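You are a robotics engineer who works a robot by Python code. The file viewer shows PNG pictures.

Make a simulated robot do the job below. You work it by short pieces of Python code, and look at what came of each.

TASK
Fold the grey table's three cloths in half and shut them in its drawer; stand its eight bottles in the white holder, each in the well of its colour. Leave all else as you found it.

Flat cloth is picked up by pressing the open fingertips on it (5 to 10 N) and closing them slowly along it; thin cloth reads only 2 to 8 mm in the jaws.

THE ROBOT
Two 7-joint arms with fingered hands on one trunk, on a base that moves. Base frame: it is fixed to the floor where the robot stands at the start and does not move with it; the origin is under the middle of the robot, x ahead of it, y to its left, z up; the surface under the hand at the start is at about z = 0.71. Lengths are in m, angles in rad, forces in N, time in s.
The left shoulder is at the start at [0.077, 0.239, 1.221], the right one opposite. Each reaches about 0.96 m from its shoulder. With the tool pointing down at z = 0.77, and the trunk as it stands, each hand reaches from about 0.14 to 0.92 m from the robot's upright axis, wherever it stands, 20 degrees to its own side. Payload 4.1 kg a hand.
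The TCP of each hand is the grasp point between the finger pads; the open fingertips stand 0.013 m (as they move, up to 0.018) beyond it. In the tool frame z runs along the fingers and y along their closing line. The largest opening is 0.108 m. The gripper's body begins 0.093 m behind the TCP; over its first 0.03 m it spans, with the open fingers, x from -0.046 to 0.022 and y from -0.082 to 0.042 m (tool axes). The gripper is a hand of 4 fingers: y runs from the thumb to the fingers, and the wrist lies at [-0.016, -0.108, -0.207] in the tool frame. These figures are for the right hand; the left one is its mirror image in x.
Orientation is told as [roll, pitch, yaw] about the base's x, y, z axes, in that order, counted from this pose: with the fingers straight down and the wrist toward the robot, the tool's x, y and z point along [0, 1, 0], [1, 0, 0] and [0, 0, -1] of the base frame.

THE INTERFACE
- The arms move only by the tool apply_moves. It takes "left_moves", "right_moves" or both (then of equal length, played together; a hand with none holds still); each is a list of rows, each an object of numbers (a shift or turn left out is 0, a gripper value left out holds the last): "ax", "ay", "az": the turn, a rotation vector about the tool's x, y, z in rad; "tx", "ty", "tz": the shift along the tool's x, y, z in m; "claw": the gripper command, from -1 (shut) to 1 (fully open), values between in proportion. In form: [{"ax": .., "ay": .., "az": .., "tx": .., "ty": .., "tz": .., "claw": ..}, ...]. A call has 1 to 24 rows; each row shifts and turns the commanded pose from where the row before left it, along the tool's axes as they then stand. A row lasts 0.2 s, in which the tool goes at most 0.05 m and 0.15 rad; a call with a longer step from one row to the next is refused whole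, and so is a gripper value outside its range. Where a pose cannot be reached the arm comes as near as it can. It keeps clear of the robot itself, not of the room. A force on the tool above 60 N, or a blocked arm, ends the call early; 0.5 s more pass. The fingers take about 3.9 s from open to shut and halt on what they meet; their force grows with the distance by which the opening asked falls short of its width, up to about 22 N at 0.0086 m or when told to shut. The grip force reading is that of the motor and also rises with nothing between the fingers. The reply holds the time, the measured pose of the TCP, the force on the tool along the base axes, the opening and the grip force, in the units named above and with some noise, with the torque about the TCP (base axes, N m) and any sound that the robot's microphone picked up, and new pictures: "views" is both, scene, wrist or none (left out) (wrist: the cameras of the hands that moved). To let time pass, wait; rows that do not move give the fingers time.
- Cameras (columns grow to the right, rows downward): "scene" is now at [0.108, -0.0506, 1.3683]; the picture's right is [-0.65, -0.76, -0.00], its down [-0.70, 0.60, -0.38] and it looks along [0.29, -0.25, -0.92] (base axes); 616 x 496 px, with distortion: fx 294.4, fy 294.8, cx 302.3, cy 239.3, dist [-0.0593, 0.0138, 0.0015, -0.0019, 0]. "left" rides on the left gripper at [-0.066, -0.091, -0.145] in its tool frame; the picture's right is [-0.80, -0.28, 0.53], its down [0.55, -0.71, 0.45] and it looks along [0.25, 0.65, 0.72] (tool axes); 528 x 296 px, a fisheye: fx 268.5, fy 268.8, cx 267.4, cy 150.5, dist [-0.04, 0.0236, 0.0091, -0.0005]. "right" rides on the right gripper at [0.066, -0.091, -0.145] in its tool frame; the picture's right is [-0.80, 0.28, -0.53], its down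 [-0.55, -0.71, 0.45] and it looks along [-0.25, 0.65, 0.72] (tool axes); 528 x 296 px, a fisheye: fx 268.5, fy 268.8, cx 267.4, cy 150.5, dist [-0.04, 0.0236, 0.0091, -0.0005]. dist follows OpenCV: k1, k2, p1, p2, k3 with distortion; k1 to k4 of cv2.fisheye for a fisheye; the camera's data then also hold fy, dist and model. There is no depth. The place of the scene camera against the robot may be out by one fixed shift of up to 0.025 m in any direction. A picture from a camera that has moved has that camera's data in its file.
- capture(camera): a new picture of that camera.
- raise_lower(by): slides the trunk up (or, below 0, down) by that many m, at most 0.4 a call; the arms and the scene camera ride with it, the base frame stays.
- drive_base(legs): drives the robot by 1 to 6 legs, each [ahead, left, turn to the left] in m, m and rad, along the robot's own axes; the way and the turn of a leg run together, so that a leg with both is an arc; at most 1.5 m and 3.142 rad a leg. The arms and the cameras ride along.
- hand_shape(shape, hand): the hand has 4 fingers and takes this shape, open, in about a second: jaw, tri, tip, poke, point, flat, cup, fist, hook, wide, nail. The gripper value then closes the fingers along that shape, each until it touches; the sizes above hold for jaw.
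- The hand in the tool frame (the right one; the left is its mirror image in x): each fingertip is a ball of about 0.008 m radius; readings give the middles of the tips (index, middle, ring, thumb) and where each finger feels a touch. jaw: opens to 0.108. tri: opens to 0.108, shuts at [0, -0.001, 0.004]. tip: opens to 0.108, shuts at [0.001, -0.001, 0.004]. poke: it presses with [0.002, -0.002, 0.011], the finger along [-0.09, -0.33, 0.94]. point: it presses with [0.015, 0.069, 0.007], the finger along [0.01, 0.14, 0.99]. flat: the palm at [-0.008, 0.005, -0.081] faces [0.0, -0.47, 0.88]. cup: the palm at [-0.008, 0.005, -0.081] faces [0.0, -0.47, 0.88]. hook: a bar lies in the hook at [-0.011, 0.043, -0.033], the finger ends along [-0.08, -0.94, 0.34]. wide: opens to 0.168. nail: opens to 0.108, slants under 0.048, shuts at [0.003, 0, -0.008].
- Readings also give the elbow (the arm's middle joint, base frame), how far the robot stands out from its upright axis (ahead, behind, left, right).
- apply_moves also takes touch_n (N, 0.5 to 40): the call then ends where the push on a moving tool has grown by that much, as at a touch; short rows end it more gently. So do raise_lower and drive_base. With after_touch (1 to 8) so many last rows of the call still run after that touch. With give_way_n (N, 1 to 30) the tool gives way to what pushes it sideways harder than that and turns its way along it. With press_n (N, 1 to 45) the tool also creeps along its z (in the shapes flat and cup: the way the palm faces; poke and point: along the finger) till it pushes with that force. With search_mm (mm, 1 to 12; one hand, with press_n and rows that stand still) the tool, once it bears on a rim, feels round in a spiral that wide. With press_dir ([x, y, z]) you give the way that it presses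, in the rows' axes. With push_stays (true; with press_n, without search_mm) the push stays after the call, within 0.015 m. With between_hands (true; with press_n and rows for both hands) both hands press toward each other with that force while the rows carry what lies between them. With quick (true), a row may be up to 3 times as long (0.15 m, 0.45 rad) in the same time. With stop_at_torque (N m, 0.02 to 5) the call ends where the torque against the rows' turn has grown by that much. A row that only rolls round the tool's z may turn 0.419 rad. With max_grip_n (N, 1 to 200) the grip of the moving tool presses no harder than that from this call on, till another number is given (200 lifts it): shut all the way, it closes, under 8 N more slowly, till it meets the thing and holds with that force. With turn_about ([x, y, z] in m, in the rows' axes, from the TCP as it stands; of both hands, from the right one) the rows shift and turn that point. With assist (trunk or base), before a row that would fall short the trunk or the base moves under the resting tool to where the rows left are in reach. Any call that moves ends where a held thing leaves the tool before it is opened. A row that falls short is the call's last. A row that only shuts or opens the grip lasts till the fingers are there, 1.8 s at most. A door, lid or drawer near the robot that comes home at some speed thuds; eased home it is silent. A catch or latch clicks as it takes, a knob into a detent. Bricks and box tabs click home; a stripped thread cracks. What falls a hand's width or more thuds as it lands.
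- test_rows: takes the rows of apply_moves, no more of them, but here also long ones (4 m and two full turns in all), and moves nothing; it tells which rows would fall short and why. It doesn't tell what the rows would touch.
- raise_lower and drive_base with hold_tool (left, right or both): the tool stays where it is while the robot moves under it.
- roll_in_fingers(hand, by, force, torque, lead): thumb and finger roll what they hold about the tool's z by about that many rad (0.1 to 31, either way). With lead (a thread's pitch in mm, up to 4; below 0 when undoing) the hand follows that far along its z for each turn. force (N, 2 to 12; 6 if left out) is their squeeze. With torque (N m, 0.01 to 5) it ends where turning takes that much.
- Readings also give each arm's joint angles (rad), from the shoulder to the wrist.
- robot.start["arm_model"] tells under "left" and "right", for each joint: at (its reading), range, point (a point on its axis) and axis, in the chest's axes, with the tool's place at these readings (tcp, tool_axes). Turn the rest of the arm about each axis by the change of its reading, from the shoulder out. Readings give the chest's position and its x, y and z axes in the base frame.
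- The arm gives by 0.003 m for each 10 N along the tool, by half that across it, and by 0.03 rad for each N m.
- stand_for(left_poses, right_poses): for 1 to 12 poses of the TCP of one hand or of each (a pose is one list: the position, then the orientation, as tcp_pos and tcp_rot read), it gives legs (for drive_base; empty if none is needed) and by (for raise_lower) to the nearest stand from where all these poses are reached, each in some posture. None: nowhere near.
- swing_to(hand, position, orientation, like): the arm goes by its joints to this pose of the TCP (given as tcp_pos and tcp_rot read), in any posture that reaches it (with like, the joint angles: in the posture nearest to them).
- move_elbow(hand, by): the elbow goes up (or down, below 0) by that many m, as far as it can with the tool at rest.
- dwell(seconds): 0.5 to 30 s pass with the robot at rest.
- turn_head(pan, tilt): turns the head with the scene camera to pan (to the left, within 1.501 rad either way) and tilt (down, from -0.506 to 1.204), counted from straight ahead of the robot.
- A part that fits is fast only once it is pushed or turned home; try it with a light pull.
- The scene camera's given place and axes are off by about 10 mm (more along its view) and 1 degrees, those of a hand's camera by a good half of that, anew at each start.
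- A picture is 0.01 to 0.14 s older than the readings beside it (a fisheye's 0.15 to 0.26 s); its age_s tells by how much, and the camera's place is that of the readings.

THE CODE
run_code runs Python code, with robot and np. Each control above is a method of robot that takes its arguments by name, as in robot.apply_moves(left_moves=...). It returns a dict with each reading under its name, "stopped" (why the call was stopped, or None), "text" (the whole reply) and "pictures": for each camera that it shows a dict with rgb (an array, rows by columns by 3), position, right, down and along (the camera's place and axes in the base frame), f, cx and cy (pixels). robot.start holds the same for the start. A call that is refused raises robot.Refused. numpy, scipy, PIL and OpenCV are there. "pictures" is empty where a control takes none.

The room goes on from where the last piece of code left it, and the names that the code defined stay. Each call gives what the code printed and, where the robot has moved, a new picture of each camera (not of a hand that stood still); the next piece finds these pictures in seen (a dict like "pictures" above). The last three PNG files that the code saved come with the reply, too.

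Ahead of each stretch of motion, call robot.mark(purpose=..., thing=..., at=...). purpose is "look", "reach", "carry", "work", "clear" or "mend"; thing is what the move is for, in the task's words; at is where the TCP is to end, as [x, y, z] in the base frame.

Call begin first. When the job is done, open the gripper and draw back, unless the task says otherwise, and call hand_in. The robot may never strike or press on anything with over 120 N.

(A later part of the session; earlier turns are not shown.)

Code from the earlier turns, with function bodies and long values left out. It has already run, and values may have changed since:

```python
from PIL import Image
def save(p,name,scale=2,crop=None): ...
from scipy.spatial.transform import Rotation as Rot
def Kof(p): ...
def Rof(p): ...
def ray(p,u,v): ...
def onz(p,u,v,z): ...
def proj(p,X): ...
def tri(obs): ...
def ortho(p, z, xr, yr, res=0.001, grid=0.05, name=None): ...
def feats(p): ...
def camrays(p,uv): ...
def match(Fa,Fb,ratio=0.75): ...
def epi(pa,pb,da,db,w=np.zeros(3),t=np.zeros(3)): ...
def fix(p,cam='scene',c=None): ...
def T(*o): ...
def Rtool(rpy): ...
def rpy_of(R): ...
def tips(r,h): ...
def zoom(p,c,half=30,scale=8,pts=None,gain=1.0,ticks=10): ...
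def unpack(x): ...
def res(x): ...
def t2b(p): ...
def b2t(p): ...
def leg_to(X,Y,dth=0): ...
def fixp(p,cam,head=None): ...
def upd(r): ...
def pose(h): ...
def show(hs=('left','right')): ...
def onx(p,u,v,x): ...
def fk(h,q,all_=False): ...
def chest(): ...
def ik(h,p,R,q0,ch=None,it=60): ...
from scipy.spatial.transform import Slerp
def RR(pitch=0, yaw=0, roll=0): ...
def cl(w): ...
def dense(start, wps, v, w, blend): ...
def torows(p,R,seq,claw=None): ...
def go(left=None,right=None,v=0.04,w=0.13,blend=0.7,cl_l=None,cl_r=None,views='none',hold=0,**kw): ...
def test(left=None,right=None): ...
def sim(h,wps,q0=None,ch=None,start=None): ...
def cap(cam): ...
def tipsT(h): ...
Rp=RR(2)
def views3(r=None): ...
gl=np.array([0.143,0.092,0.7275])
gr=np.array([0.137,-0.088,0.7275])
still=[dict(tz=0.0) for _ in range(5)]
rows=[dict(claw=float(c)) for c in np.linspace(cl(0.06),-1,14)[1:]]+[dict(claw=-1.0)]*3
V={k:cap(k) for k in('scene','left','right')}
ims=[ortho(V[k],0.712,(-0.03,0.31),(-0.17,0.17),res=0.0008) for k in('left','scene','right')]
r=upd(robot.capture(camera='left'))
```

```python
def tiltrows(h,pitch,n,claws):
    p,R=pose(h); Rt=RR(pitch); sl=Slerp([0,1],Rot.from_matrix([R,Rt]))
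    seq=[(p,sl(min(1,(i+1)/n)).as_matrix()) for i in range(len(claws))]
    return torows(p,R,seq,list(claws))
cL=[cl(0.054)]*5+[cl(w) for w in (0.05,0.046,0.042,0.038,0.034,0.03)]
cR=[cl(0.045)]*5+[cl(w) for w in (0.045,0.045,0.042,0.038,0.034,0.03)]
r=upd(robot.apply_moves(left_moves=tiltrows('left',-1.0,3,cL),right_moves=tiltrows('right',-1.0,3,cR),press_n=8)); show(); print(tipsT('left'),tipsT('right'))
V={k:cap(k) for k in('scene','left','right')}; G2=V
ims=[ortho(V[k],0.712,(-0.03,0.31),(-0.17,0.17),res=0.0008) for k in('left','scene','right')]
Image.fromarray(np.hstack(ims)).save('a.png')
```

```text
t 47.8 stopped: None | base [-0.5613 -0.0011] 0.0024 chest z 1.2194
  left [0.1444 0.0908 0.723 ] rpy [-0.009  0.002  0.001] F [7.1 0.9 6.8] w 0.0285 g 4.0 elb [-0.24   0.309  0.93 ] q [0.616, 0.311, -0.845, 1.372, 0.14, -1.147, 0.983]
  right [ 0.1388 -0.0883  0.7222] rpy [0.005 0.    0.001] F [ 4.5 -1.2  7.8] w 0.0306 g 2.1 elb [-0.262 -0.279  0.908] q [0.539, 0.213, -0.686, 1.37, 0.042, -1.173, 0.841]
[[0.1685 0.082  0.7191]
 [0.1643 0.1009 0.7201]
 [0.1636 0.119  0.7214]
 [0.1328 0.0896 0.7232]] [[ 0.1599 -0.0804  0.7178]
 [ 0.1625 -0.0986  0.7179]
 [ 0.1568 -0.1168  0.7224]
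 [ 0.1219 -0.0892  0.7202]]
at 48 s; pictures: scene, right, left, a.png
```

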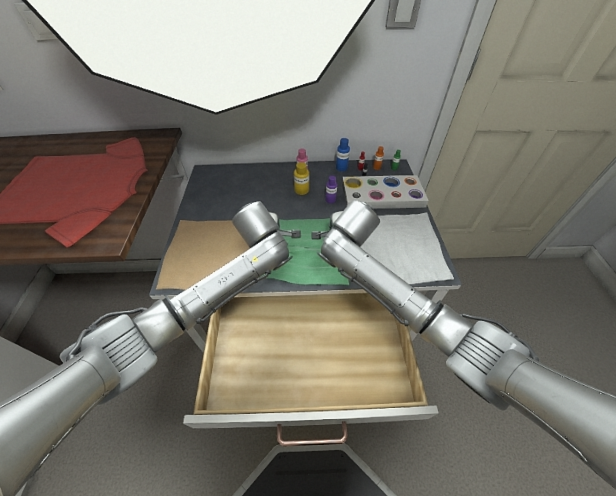

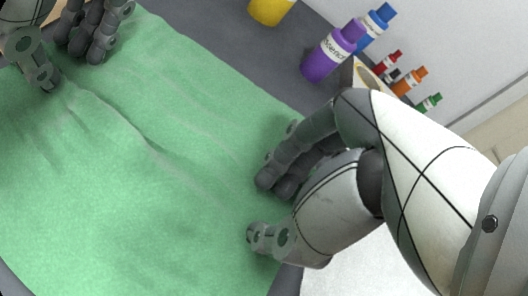

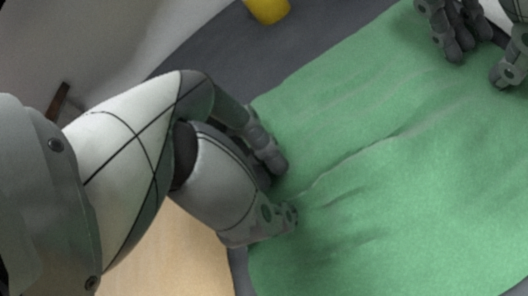

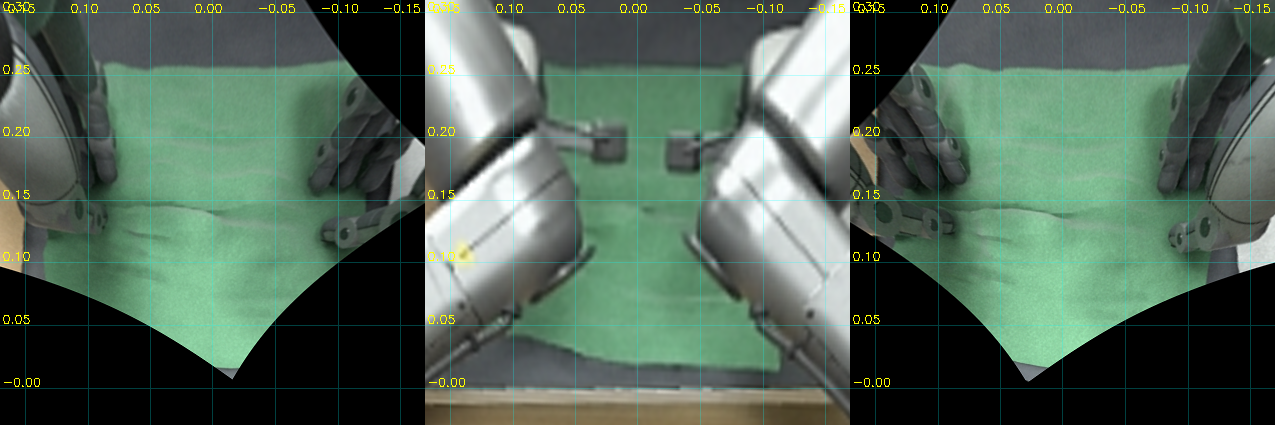

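```python
cs=[cl(w) for w in (0.03,0.03,0.026,0.022,0.018,0.014,0.010,0.005,0,0,0,0)]
r=upd(robot.apply_moves(left_moves=[dict(claw=min(c,cl(0.028))) for c in cs],right_moves=tiltrows('right',1.0,2,cs),press_n=9)); show(); print(tipsT('left'),tipsT('right'))
V={k:cap(k) for k in('scene','left','right')}; G3=V
ims=[ortho(V[k],0.712,(-0.03,0.31),(-0.17,0.17),res=0.0008) for k in('left','scene','right')]
Image.fromarray(np.hstack(ims)).save('a.png')
Image.fromarray(np.hstack([zoom(V['left'],(280,185),(60,60),5,None,1.6),zoom(V['right'],(255,200),(60,60),5,None,1.4)])).save('b.png')
```

```text
t 50.9 stopped: stopped in row 7 (right hand): the held thing left the tool; the commanded pose is now the measured one | base [-0.5615 -0.001 ] 0.0024 chest z 1.2191
  left [0.1439 0.0906 0.7243] rpy [-0.003  0.003  0.001] F [3.3 0.9 2.1] w 0.0109 g 17.0 elb [-0.239  0.309  0.93 ] q [0.616, 0.311, -0.843, 1.377, 0.141, -1.157, 0.979]
  right [ 0.1392 -0.0884  0.7218] rpy [-0.004 -0.016  0.004] F [ 1.  -0.7  2.2] w 0.0129 g 19.1 elb [-0.264 -0.28   0.906] q [0.534, 0.213, -0.691, 1.372, 0.019, -1.164, 0.846]
  > stopped in row 7 (right hand): the held thing left the tool; the commanded pose is now the measured one
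[[0.1549 0.0826 0.7212]
 [0.1548 0.1003 0.7221]
 [0.1526 0.1189 0.723 ]
 [0.1427 0.087  0.7259]] [[ 0.1491 -0.0801  0.7199]
 [ 0.156  -0.0982  0.7188]
 [ 0.1516 -0.1162  0.7224]
 [ 0.135  -0.0858  0.7212]]
at 51 s; pictures: scene, right, left, a.png, b.png
```

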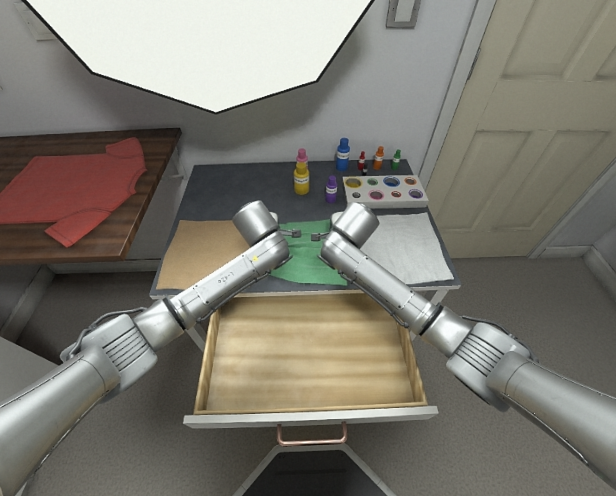

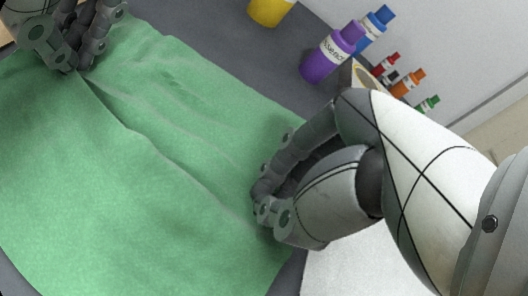

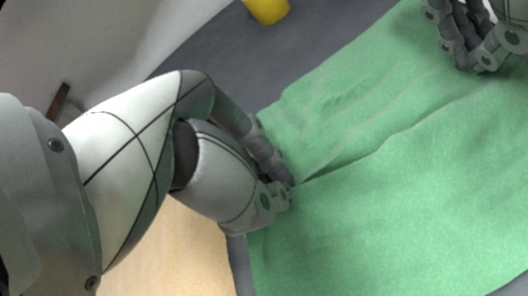

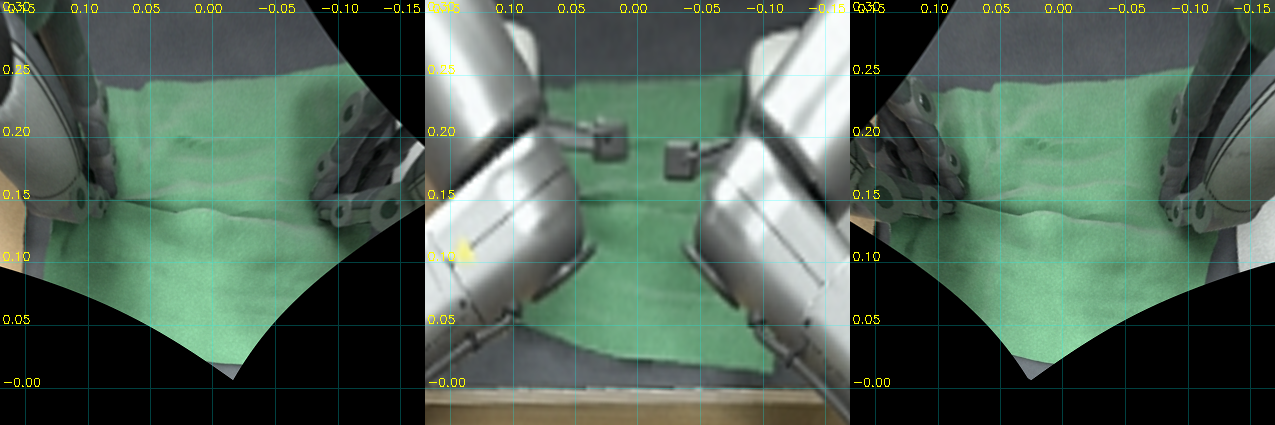

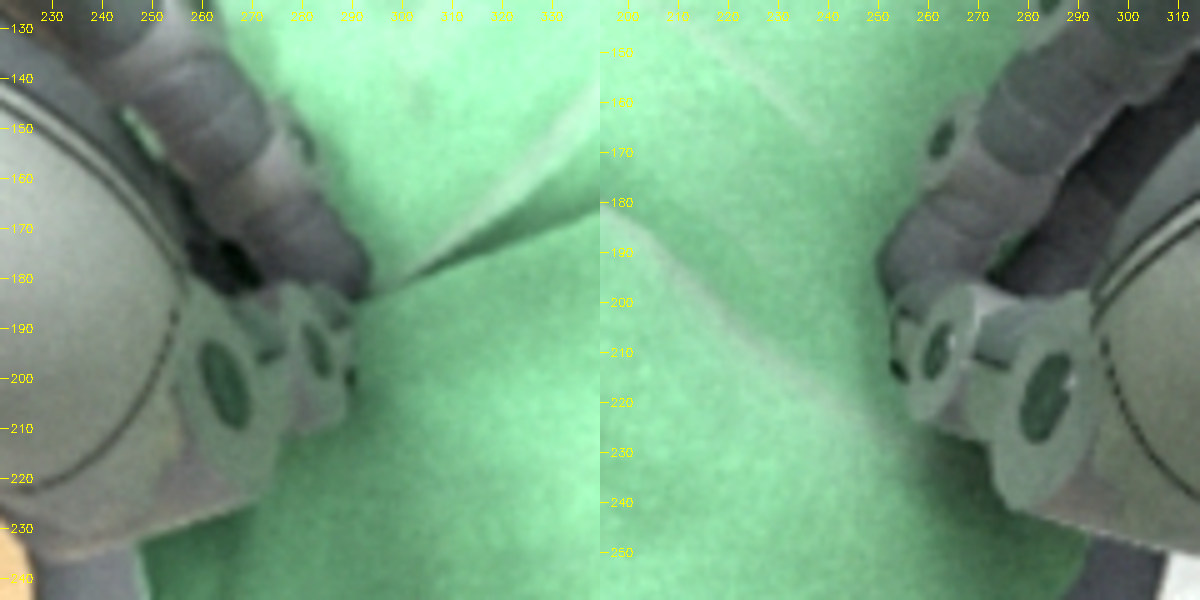

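```python
robot.mark(purpose="mend",thing="green cloth",at=list(t2b([0.136,-0.086,0.723])))
p,R=pose('right'); R07=RR(0.7)
up=np.array([0.136,-0.084,0.733])
seq=[(p+(up-p)*f,R07) for f in (0.5,1,1,1,1,1,1,1,1,1,1,1)]+[(up-[0,0,0.003],R07),(up-[0,0,0.006],R07)]
cs=[cl(0.013)]+[cl(0.085)]*13
r=upd(robot.apply_moves(left_moves=[dict(claw=-1.0)]*14,right_moves=torows(p,R,seq,cs))); show()
if not r['stopped']:
    r=upd(robot.apply_moves(right_moves=[dict(tz=0.0)]*5,press_n=9,push_stays=True)); show(); print(tipsT('left'),tipsT('right'))
def look3(xr=(-0.03,0.31),yr=(-0.17,0.17),z=0.712,res=0.0008,name='a.png'):
    V={k:cap(k) for k in('scene','left','right')}
    Image.fromarray(np.hstack([ortho(V[k],z,xr,yr,res=res) for k in('left','scene','right')])).save(name); return V
G4=look3()
```

```text
t 54.7 stopped: None | base [-0.5615 -0.001 ] 0.0024 chest z 1.2193
  left [0.1432 0.0914 0.7236] rpy [-0.004  0.007  0.001] F [-0.4  2.   4.8] w 0.0004 g 22.3 elb [-0.239  0.309  0.931] q [0.616, 0.311, -0.843, 1.375, 0.143, -1.157, 0.977]
  right [ 0.136  -0.0836  0.7262] rpy [-0.003 -0.014  0.002] F [-0.1 -0.8  0.4] w 0.0871 g 0.0 elb [-0.265 -0.278  0.906] q [0.532, 0.206, -0.691, 1.388, 0.014, -1.183, 0.846]
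t 56.2 stopped: None | base [-0.5614 -0.0011] 0.0024 chest z 1.2194
  left [0.143  0.0913 0.7237] rpy [-0.004  0.005  0.001] F [-0.1  2.1  4.6] w 0.0 g 22.3 elb [-0.239  0.309  0.931] q [0.616, 0.311, -0.843, 1.372, 0.143, -1.155, 0.977]
  right [ 0.1363 -0.0839  0.7219] rpy [ 0.    -0.012  0.001] F [-0.1 -2.4  8.3] w 0.0794 g 0.8 elb [-0.265 -0.275  0.905] q [0.532, 0.202, -0.689, 1.372, 0.014, -1.169, 0.848]
[[0.1504 0.0801 0.7201]
 [0.1467 0.1013 0.7212]
 [0.145  0.1194 0.7227]
 [0.1438 0.0879 0.7245]] [[ 0.1816 -0.0743  0.7183]
 [ 0.1865 -0.0934  0.7188]
 [ 0.1776 -0.1114  0.7216]
 [ 0.0862 -0.0899  0.7183]]
at 56 s; pictures: scene, right, left, a.png
```

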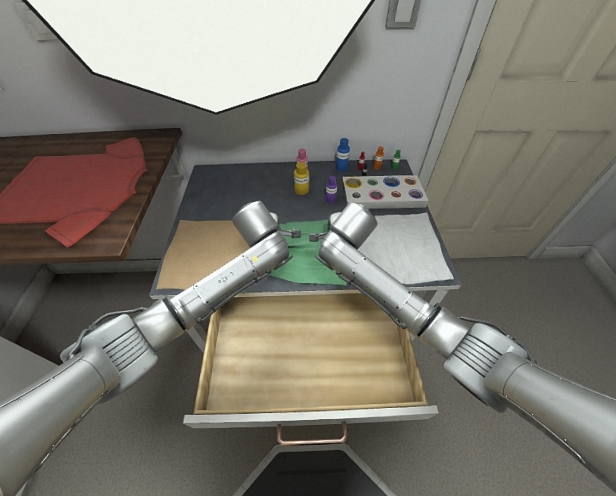

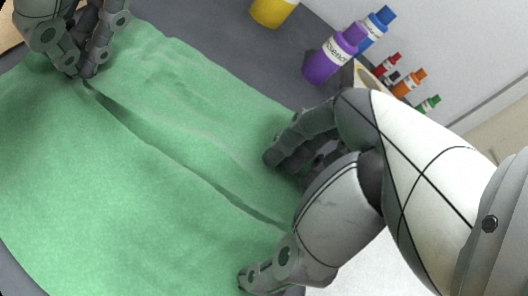

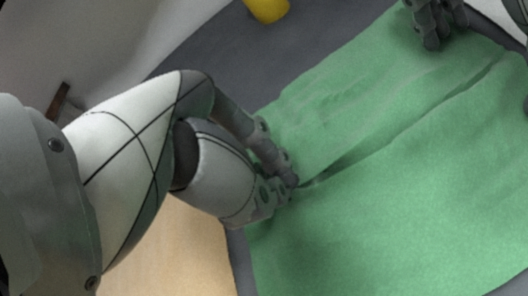

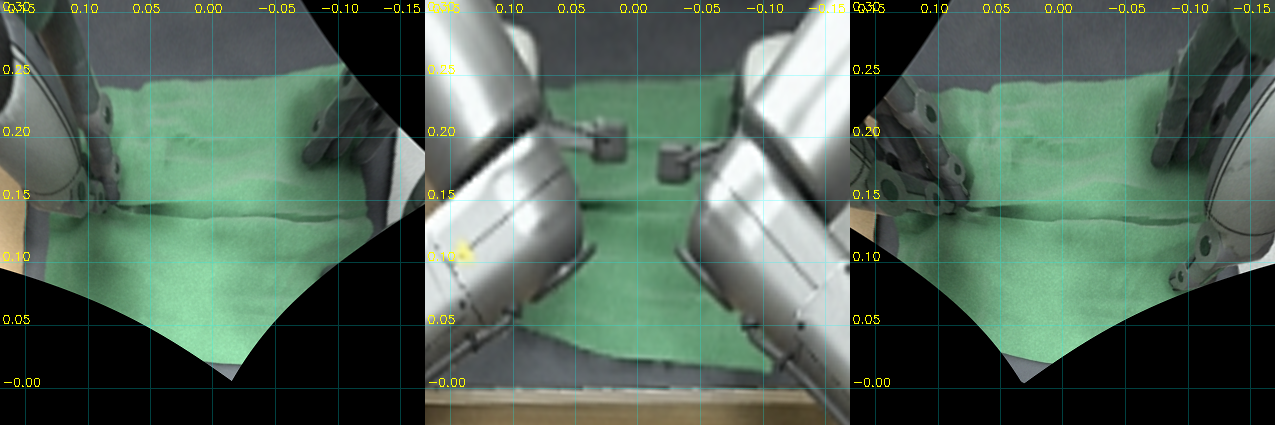

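```python
robot.mark(purpose="work",thing="green cloth",at=list(t2b([0.136,-0.084,0.722])))
ws=list(np.arange(0.078,0.029,-0.004))
r=upd(robot.apply_moves(right_moves=[dict(claw=cl(w)) for w in ws],press_n=9,push_stays=True)); show(); print(tipsT('right'))
G5=look3()
Image.fromarray(np.hstack([zoom(G5['left'],(450,60),(78,60),4,None,1.6),zoom(G5['right'],(245,200),(70,60),4,None,1.4)])).save('b.png')
```

```text
t 62.7 stopped: None | base [-0.5614 -0.001 ] 0.0024 chest z 1.2194
  left [0.1433 0.0911 0.7239] rpy [-0.004  0.005  0.001] F [-0.3  1.9  4. ] w 0.0 g 22.2 elb [-0.239  0.309  0.931] q [0.616, 0.311, -0.843, 1.374, 0.143, -1.155, 0.979]
  right [ 0.1374 -0.0831  0.7226] rpy [ 0.002 -0.017 -0.001] F [4.1 0.3 9.5] w 0.0308 g 0.0 elb [-0.265 -0.276  0.905] q [0.531, 0.201, -0.686, 1.372, 0.01, -1.164, 0.85]
[[ 0.1593 -0.0756  0.7187]
 [ 0.1616 -0.0926  0.7192]
 [ 0.1605 -0.1099  0.7227]
 [ 0.1164 -0.084   0.7203]]
at 63 s; pictures: scene, right, a.png, b.png
```

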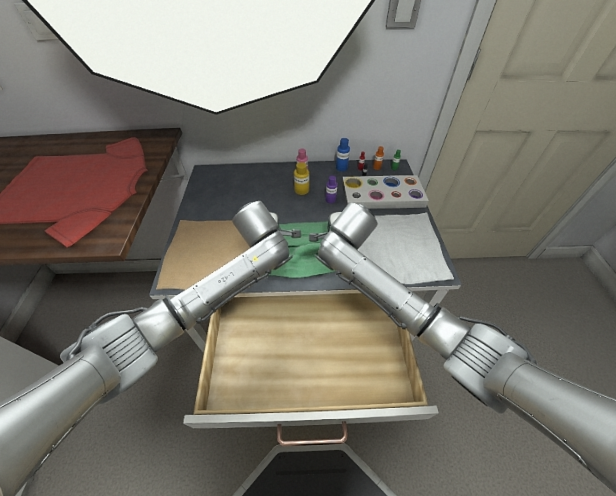

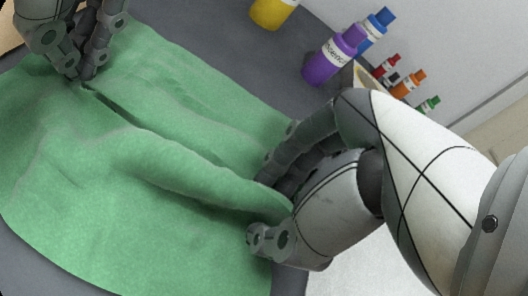

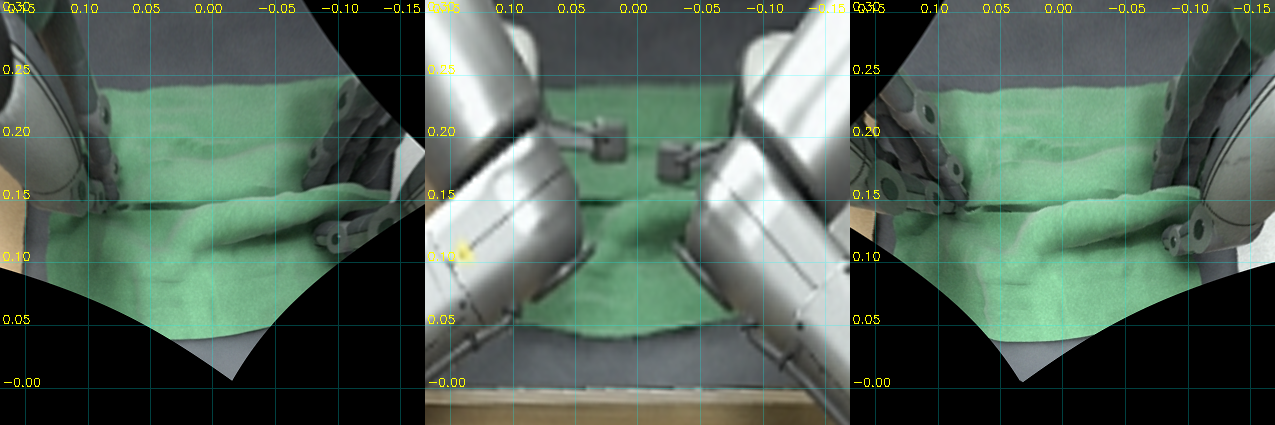

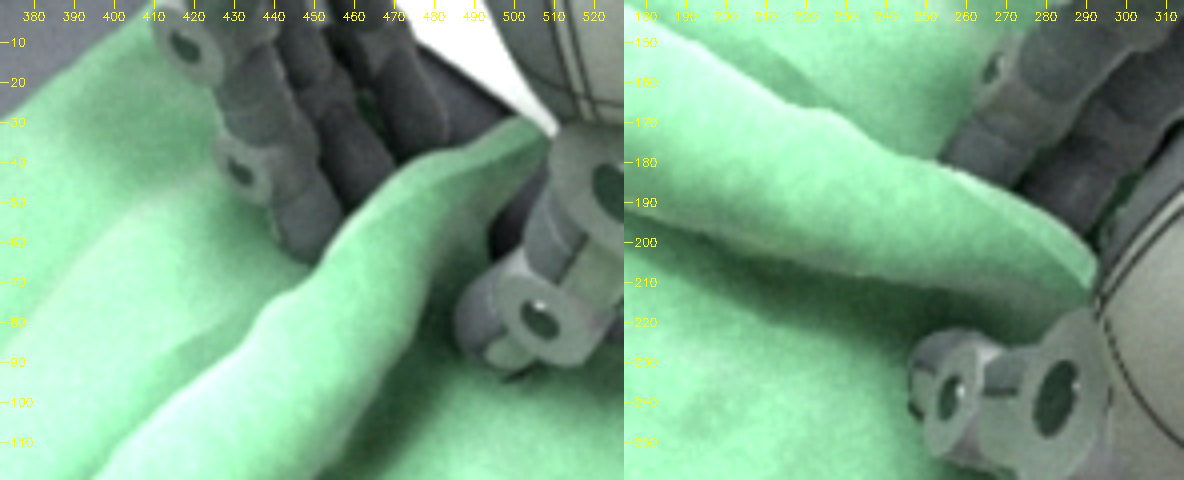

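```python
ws=list(np.arange(0.026,0.009,-0.004))
r=upd(robot.apply_moves(right_moves=[dict(claw=cl(w)) for w in ws]+[dict(claw=-1.0)],press_n=8)); show(); print(tipsT('right'))
if r['stopped']:
    r=upd(robot.apply_moves(right_moves=[dict(claw=-1.0)])); show(); print(tipsT('right'))
G6=look3()
Image.fromarray(np.vstack([np.hstack([zoom(G6['left'],(450,60),(70,50),4,None,1.6),zoom(G6['right'],(255,195),(70,50),4,None,1.4)]),np.hstack([zoom(G6['left'],(290,190),(70,50),4,None,1.6),zoom(G6['right'],(80,65),(70,50),4,None,1.6)])])).save('b.png')
```

```text
t 65.3 stopped: None | base [-0.5615 -0.001 ] 0.0024 chest z 1.2194
  left [0.1432 0.0911 0.7239] rpy [-0.004  0.005  0.001] F [-0.6  1.9  3.6] w 0.0 g 21.2 elb [-0.239  0.309  0.931] q [0.616, 0.311, -0.843, 1.374, 0.143, -1.155, 0.979]
  right [ 0.1366 -0.0836  0.7216] rpy [ 0.002 -0.017 -0.001] F [ 1.5 -2.2  8. ] w 0.0086 g 22.3 elb [-0.266 -0.275  0.904] q [0.529, 0.201, -0.686, 1.372, 0.007, -1.164, 0.85]
[[ 0.1463 -0.0757  0.718 ]
 [ 0.1468 -0.0931  0.7189]
 [ 0.1436 -0.1103  0.7217]
 [ 0.1314 -0.081   0.7203]]
at 65 s; pictures: scene, right, a.png, b.png
```

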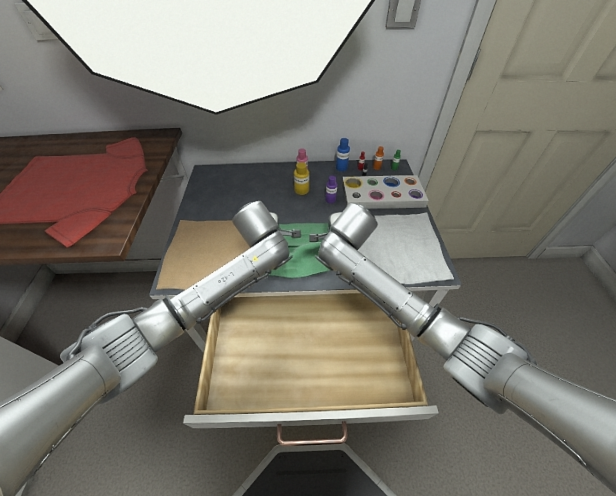

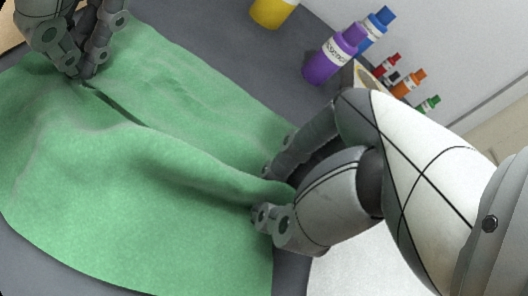

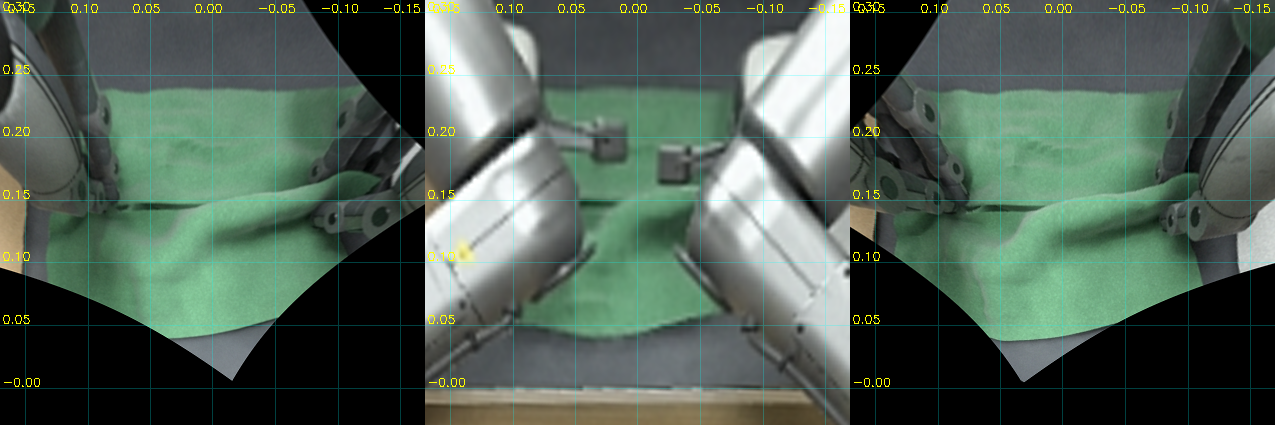

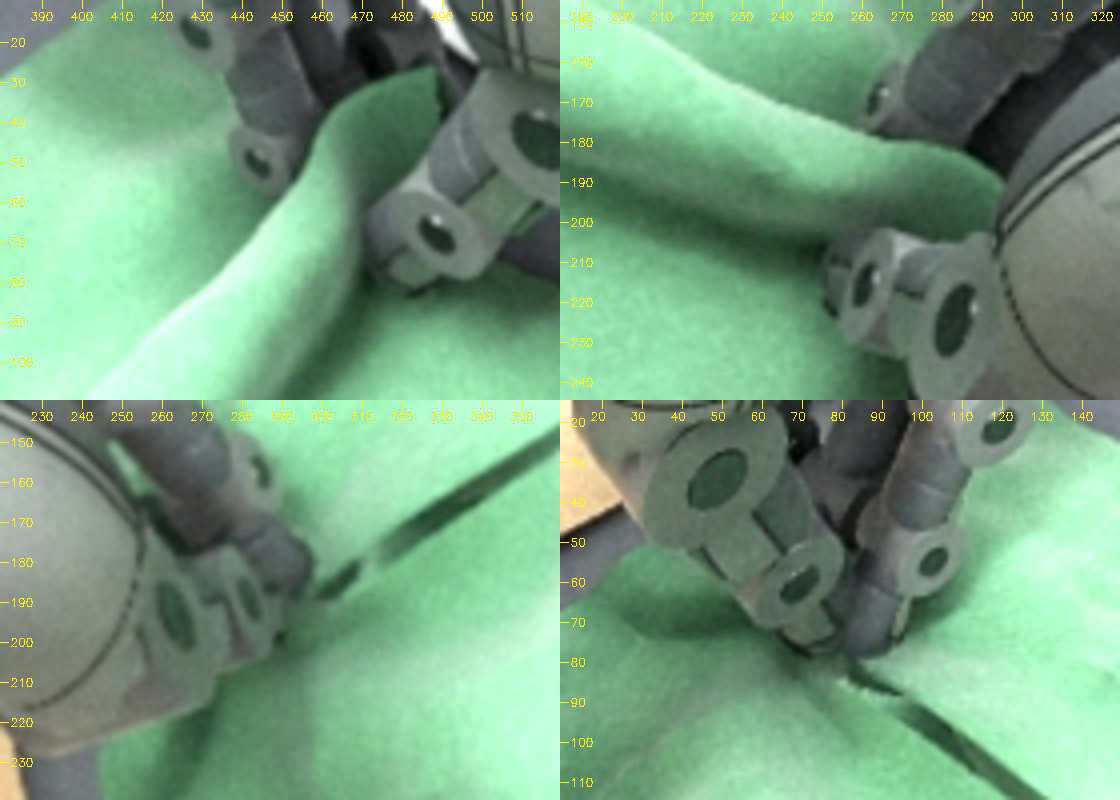

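```python
robot.mark(purpose="mend",thing="green cloth",at=list(t2b([0.14,0.091,0.723])))
p,R=pose('left')
up=np.array([0.143,0.091,0.7255])
seq=[(up,RR(0.5))]*15
r=upd(robot.apply_moves(left_moves=torows(p,R,seq,cl(0.088)))); show(); print(tipsT('left'))
G7=look3()
```

```text
t 68.9 stopped: None | base [-0.5614 -0.0011] 0.0024 chest z 1.2194
  left [0.1433 0.0909 0.7241] rpy [ 0.004 -0.009  0.001] F [ 0.4  1.8 -0.1] w 0.0775 g 0.6 elb [-0.241  0.309  0.929] q [0.611, 0.309, -0.848, 1.377, 0.12, -1.152, 0.986]
  right [ 0.1366 -0.0832  0.7221] rpy [ 0.003 -0.017 -0.001] F [ 0.3 -1.3  9.6] w 0.005 g 22.1 elb [-0.267 -0.275  0.904] q [0.527, 0.201, -0.686, 1.375, 0.009, -1.164, 0.85]
[[0.1863 0.0823 0.7208]
 [0.1916 0.1007 0.7193]
 [0.1841 0.1174 0.7243]
 [0.0973 0.0959 0.7204]]
at 69 s; pictures: scene, right, left, a.png
```

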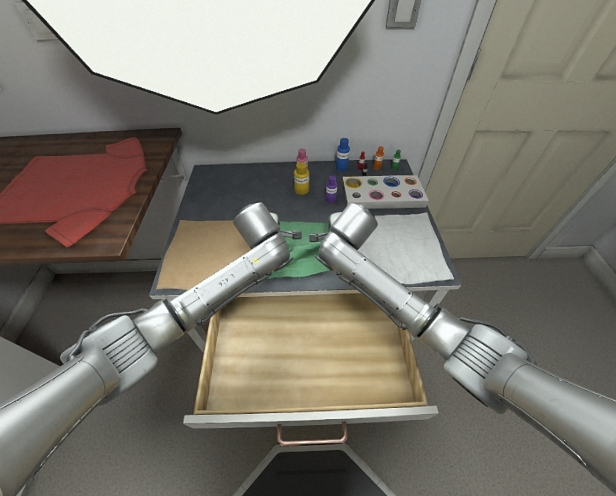

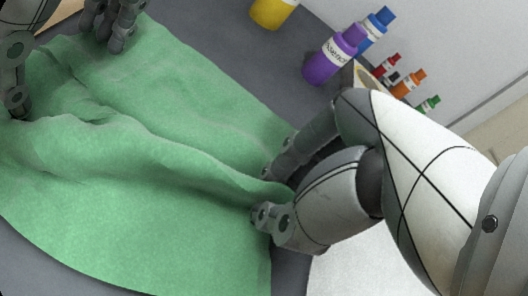

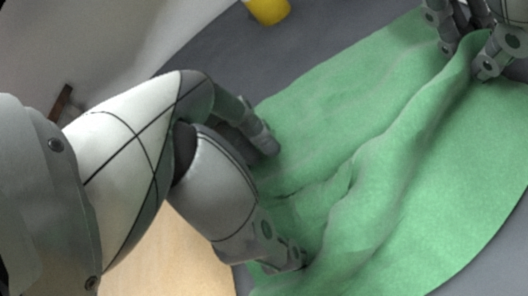

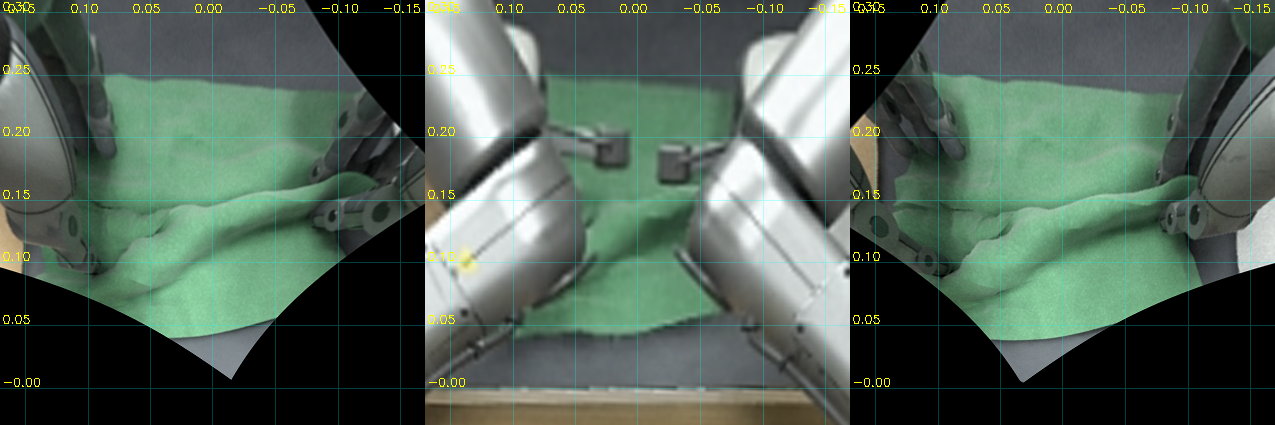

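```python
r=go(left=[(np.array([0.143,0.091,0.745]),RR(0.5))],v=0.008,blend=0.4,cl_l=cl(0.095),hold=1); show()
G8=look3()
save(G8['left'],'b.png',2); save(G8['right'],'c.png',2)
```

```text
t 70.4 stopped: None | base [-0.5615 -0.001 ] 0.0024 chest z 1.2194
  left [0.1433 0.0913 0.745 ] rpy [-0.005 -0.009 -0.001] F [-0.4  0.4 -2.1] w 0.0935 g 0.1 elb [-0.238  0.314  0.933] q [0.618, 0.323, -0.827, 1.435, 0.143, -1.199, 0.972]
  right [ 0.1366 -0.0832  0.7221] rpy [ 0.003 -0.017 -0.001] F [ 0.5 -1.2  9.7] w 0.005 g 21.8 elb [-0.267 -0.275  0.904] q [0.527, 0.201, -0.686, 1.375, 0.009, -1.164, 0.85]
at 70 s; pictures: scene, left, a.png, b.png, c.png
```

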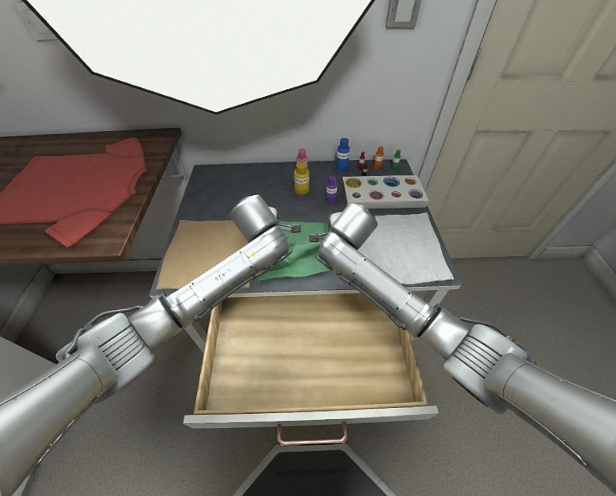

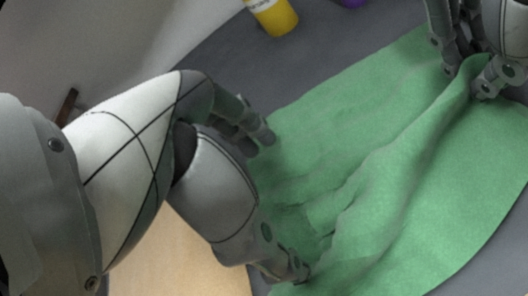

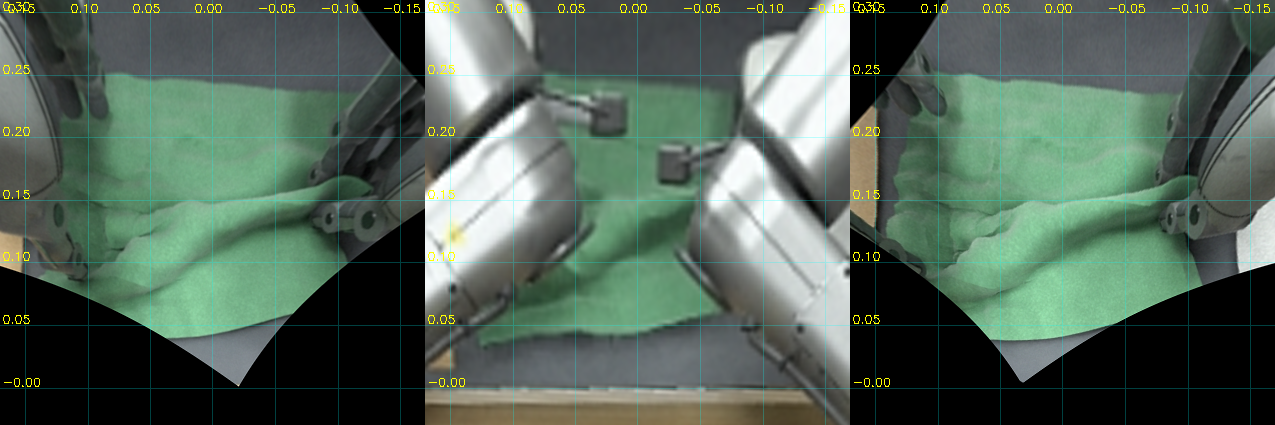

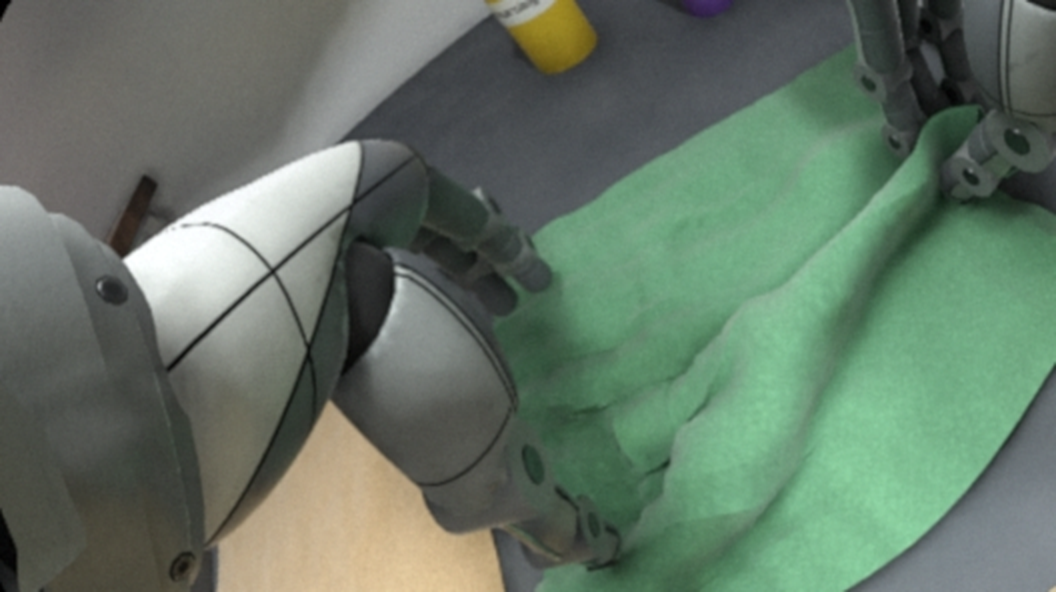

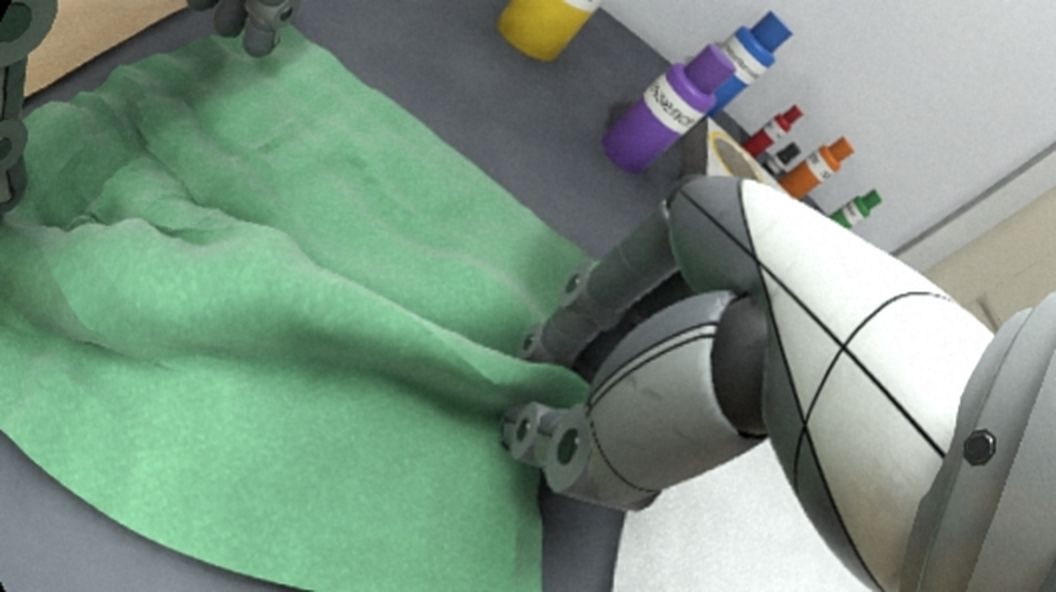

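```python
robot.mark(purpose="work",thing="green cloth",at=list(t2b([0.144,0.091,0.723])))
r=go(left=[(np.array([0.144,0.089,0.726]),RR(0.3))],v=0.007,blend=0.4,cl_l=cl(0.083))
r=upd(robot.apply_moves(left_moves=[dict(tz=0.0)]*4,press_n=9,push_stays=True)); show(('left',)); print(tipsT('left'))
ws=list(np.arange(0.078,0.029,-0.004))
r=upd(robot.apply_moves(left_moves=[dict(claw=cl(w)) for w in ws],press_n=9,push_stays=True)); show(); print(tipsT('left'))
G9=look3()
```

```text
t 73.0 stopped: None | base [-0.5614 -0.001 ] 0.0024 chest z 1.2194
  left [0.1449 0.0887 0.7226] rpy [ 0.003 -0.014 -0.001] F [0.2 0.9 8.5] w 0.0803 g 0.2 elb [-0.241  0.305  0.928] q [0.611, 0.298, -0.843, 1.361, 0.11, -1.143, 0.983]
[[0.1936 0.0795 0.719 ]
 [0.1936 0.099  0.7189]
 [0.1947 0.1158 0.7236]
 [0.0955 0.0946 0.7196]]
t 77.1 stopped: None | base [-0.5614 -0.0011] 0.0024 chest z 1.2193
  left [0.1457 0.0885 0.7217] rpy [ 0.003 -0.012 -0.001] F [2.9 0.1 6.8] w 0.0278 g 6.2 elb [-0.24   0.304  0.928] q [0.613, 0.297, -0.841, 1.356, 0.112, -1.14, 0.981]
  right [ 0.1369 -0.0831  0.722 ] rpy [ 0.004 -0.019 -0.001] F [-0.8 -1.4 10.9] w 0.005 g 22.1 elb [-0.266 -0.275  0.904] q [0.529, 0.201, -0.686, 1.372, 0.009, -1.162, 0.85]
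[[0.1598 0.0798 0.7203]
 [0.1727 0.0988 0.7195]
 [0.1659 0.1157 0.7217]
 [0.1431 0.0862 0.7236]]
at 78 s; pictures: scene, left, a.png
```

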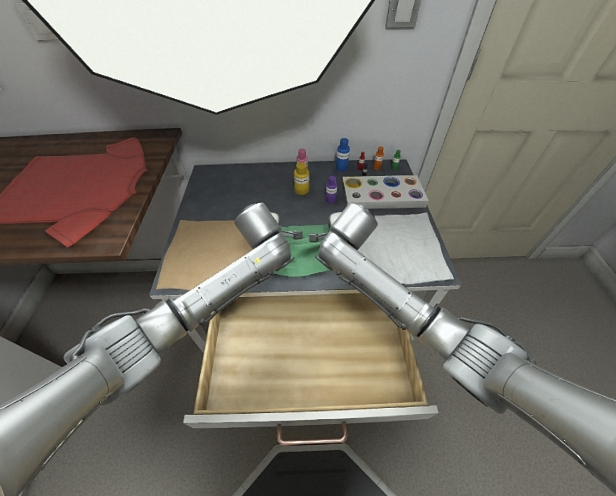

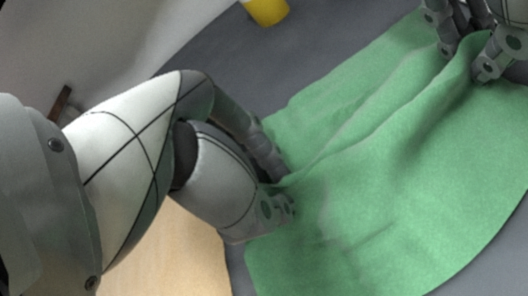

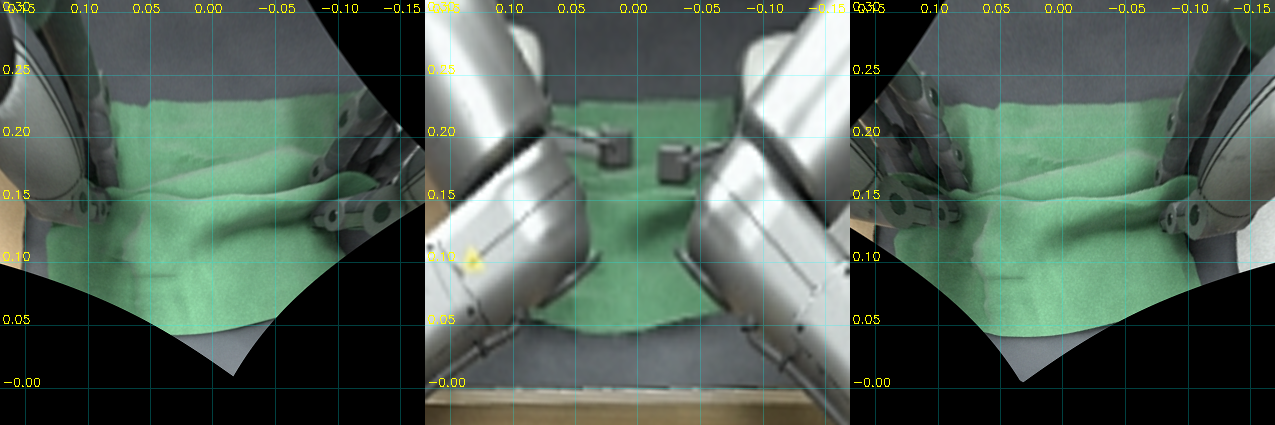

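```python
ws=list(np.arange(0.026,0.009,-0.004))
r=upd(robot.apply_moves(left_moves=[dict(claw=cl(w)) for w in ws]+[dict(claw=-1.0)],press_n=6)); show(('left',)); print(tipsT('left'))
if r['stopped']:
    r=upd(robot.apply_moves(left_moves=[dict(claw=-1.0)])); show(('left',)); print(tipsT('left'))
G10=look3()
Image.fromarray(np.hstack([zoom(G10['left'],(290,190),(70,50),4,None,1.6),zoom(G10['right'],(80,65),(70,50),4,None,1.6)])).save('b.png')
```

```text
t 80.8 stopped: None | base [-0.5614 -0.0011] 0.0024 chest z 1.2194
  left [0.1446 0.0883 0.723 ] rpy [ 0.002 -0.007 -0.001] F [2.3 0.6 7.2] w 0.0086 g 21.9 elb [-0.24   0.304  0.928] q [0.613, 0.297, -0.838, 1.361, 0.119, -1.147, 0.977]
[[0.1561 0.0809 0.7189]
 [0.1536 0.098  0.72  ]
 [0.153  0.1164 0.7218]
 [0.1412 0.0862 0.7229]]
at 81 s; pictures: scene, left, a.png, b.png
```

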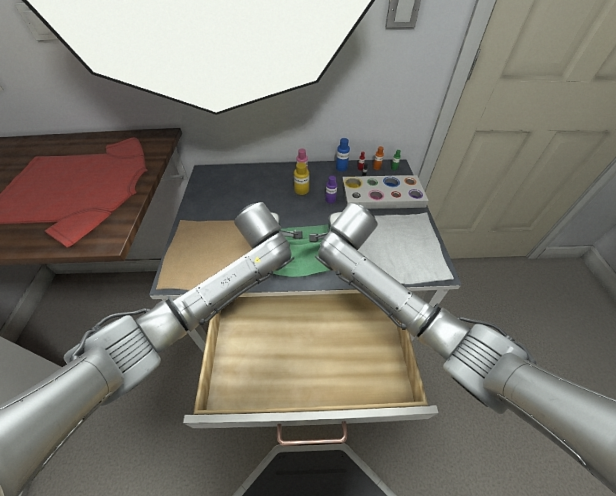

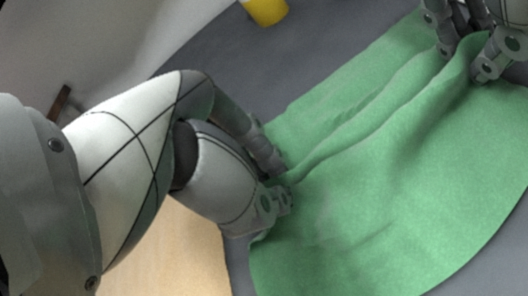

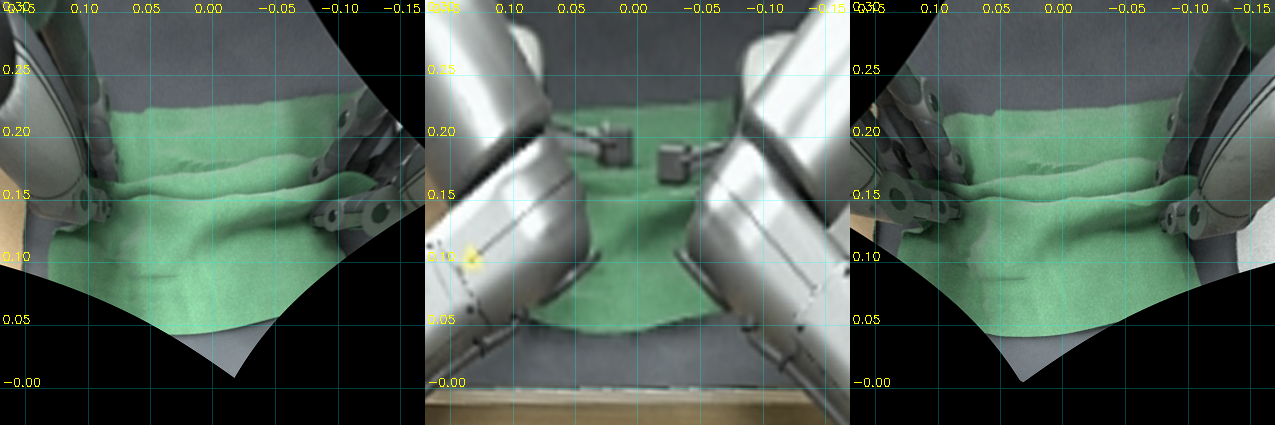

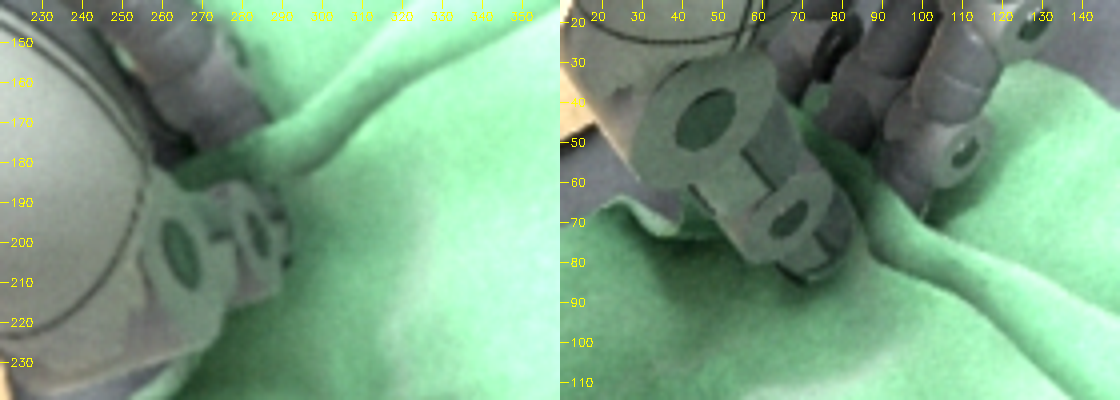

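```python
robot.mark(purpose="work",thing="green cloth",at=list(t2b([0.12,0.088,0.85])))
pl,_=pose('left'); pr,_=pose('right')
r=go(left=[(pl+[0,0,0.03],RR(0.5)),(np.array([0.12,0.088,0.85]),RR(0.5))],right=[(pr+[0,0,0.03],RR(0.5)),(np.array([0.12,-0.085,0.85]),RR(0.5))],v=[0.01,0.018],blend=0.7,hold=1); show()
def snap(scale=2):
    V={k:cap(k) for k in('scene','left','right')}
    save(V['left'],'b.png',scale); save(V['right'],'c.png',scale); return V
G11=snap(); Image.fromarray(zoom(G11['scene'],(306,240),(90,70),6,None,1.3)).save('a.png')
```

```text
t 83.7 stopped: None | base [-0.5615 -0.001 ] 0.0024 chest z 1.2186
  left [0.1201 0.0888 0.847 ] rpy [ 0.003 -0.004 -0.001] F [ 0.9  2.6 -1.2] w 0.0054 g 22.2 elb [-0.224  0.327  0.948] q [0.658, 0.365, -0.756, 1.721, 0.208, -1.501, 0.944]
  right [ 0.1205 -0.0853  0.845 ] rpy [-0.007  0.004 -0.001] F [-0.1 -0.3 -2.2] w 0.0039 g 22.4 elb [-0.238 -0.293  0.927] q [0.606, 0.26, -0.639, 1.691, 0.119, -1.529, 0.819]
at 84 s; pictures: scene, right, left, b.png, c.png, a.png
```

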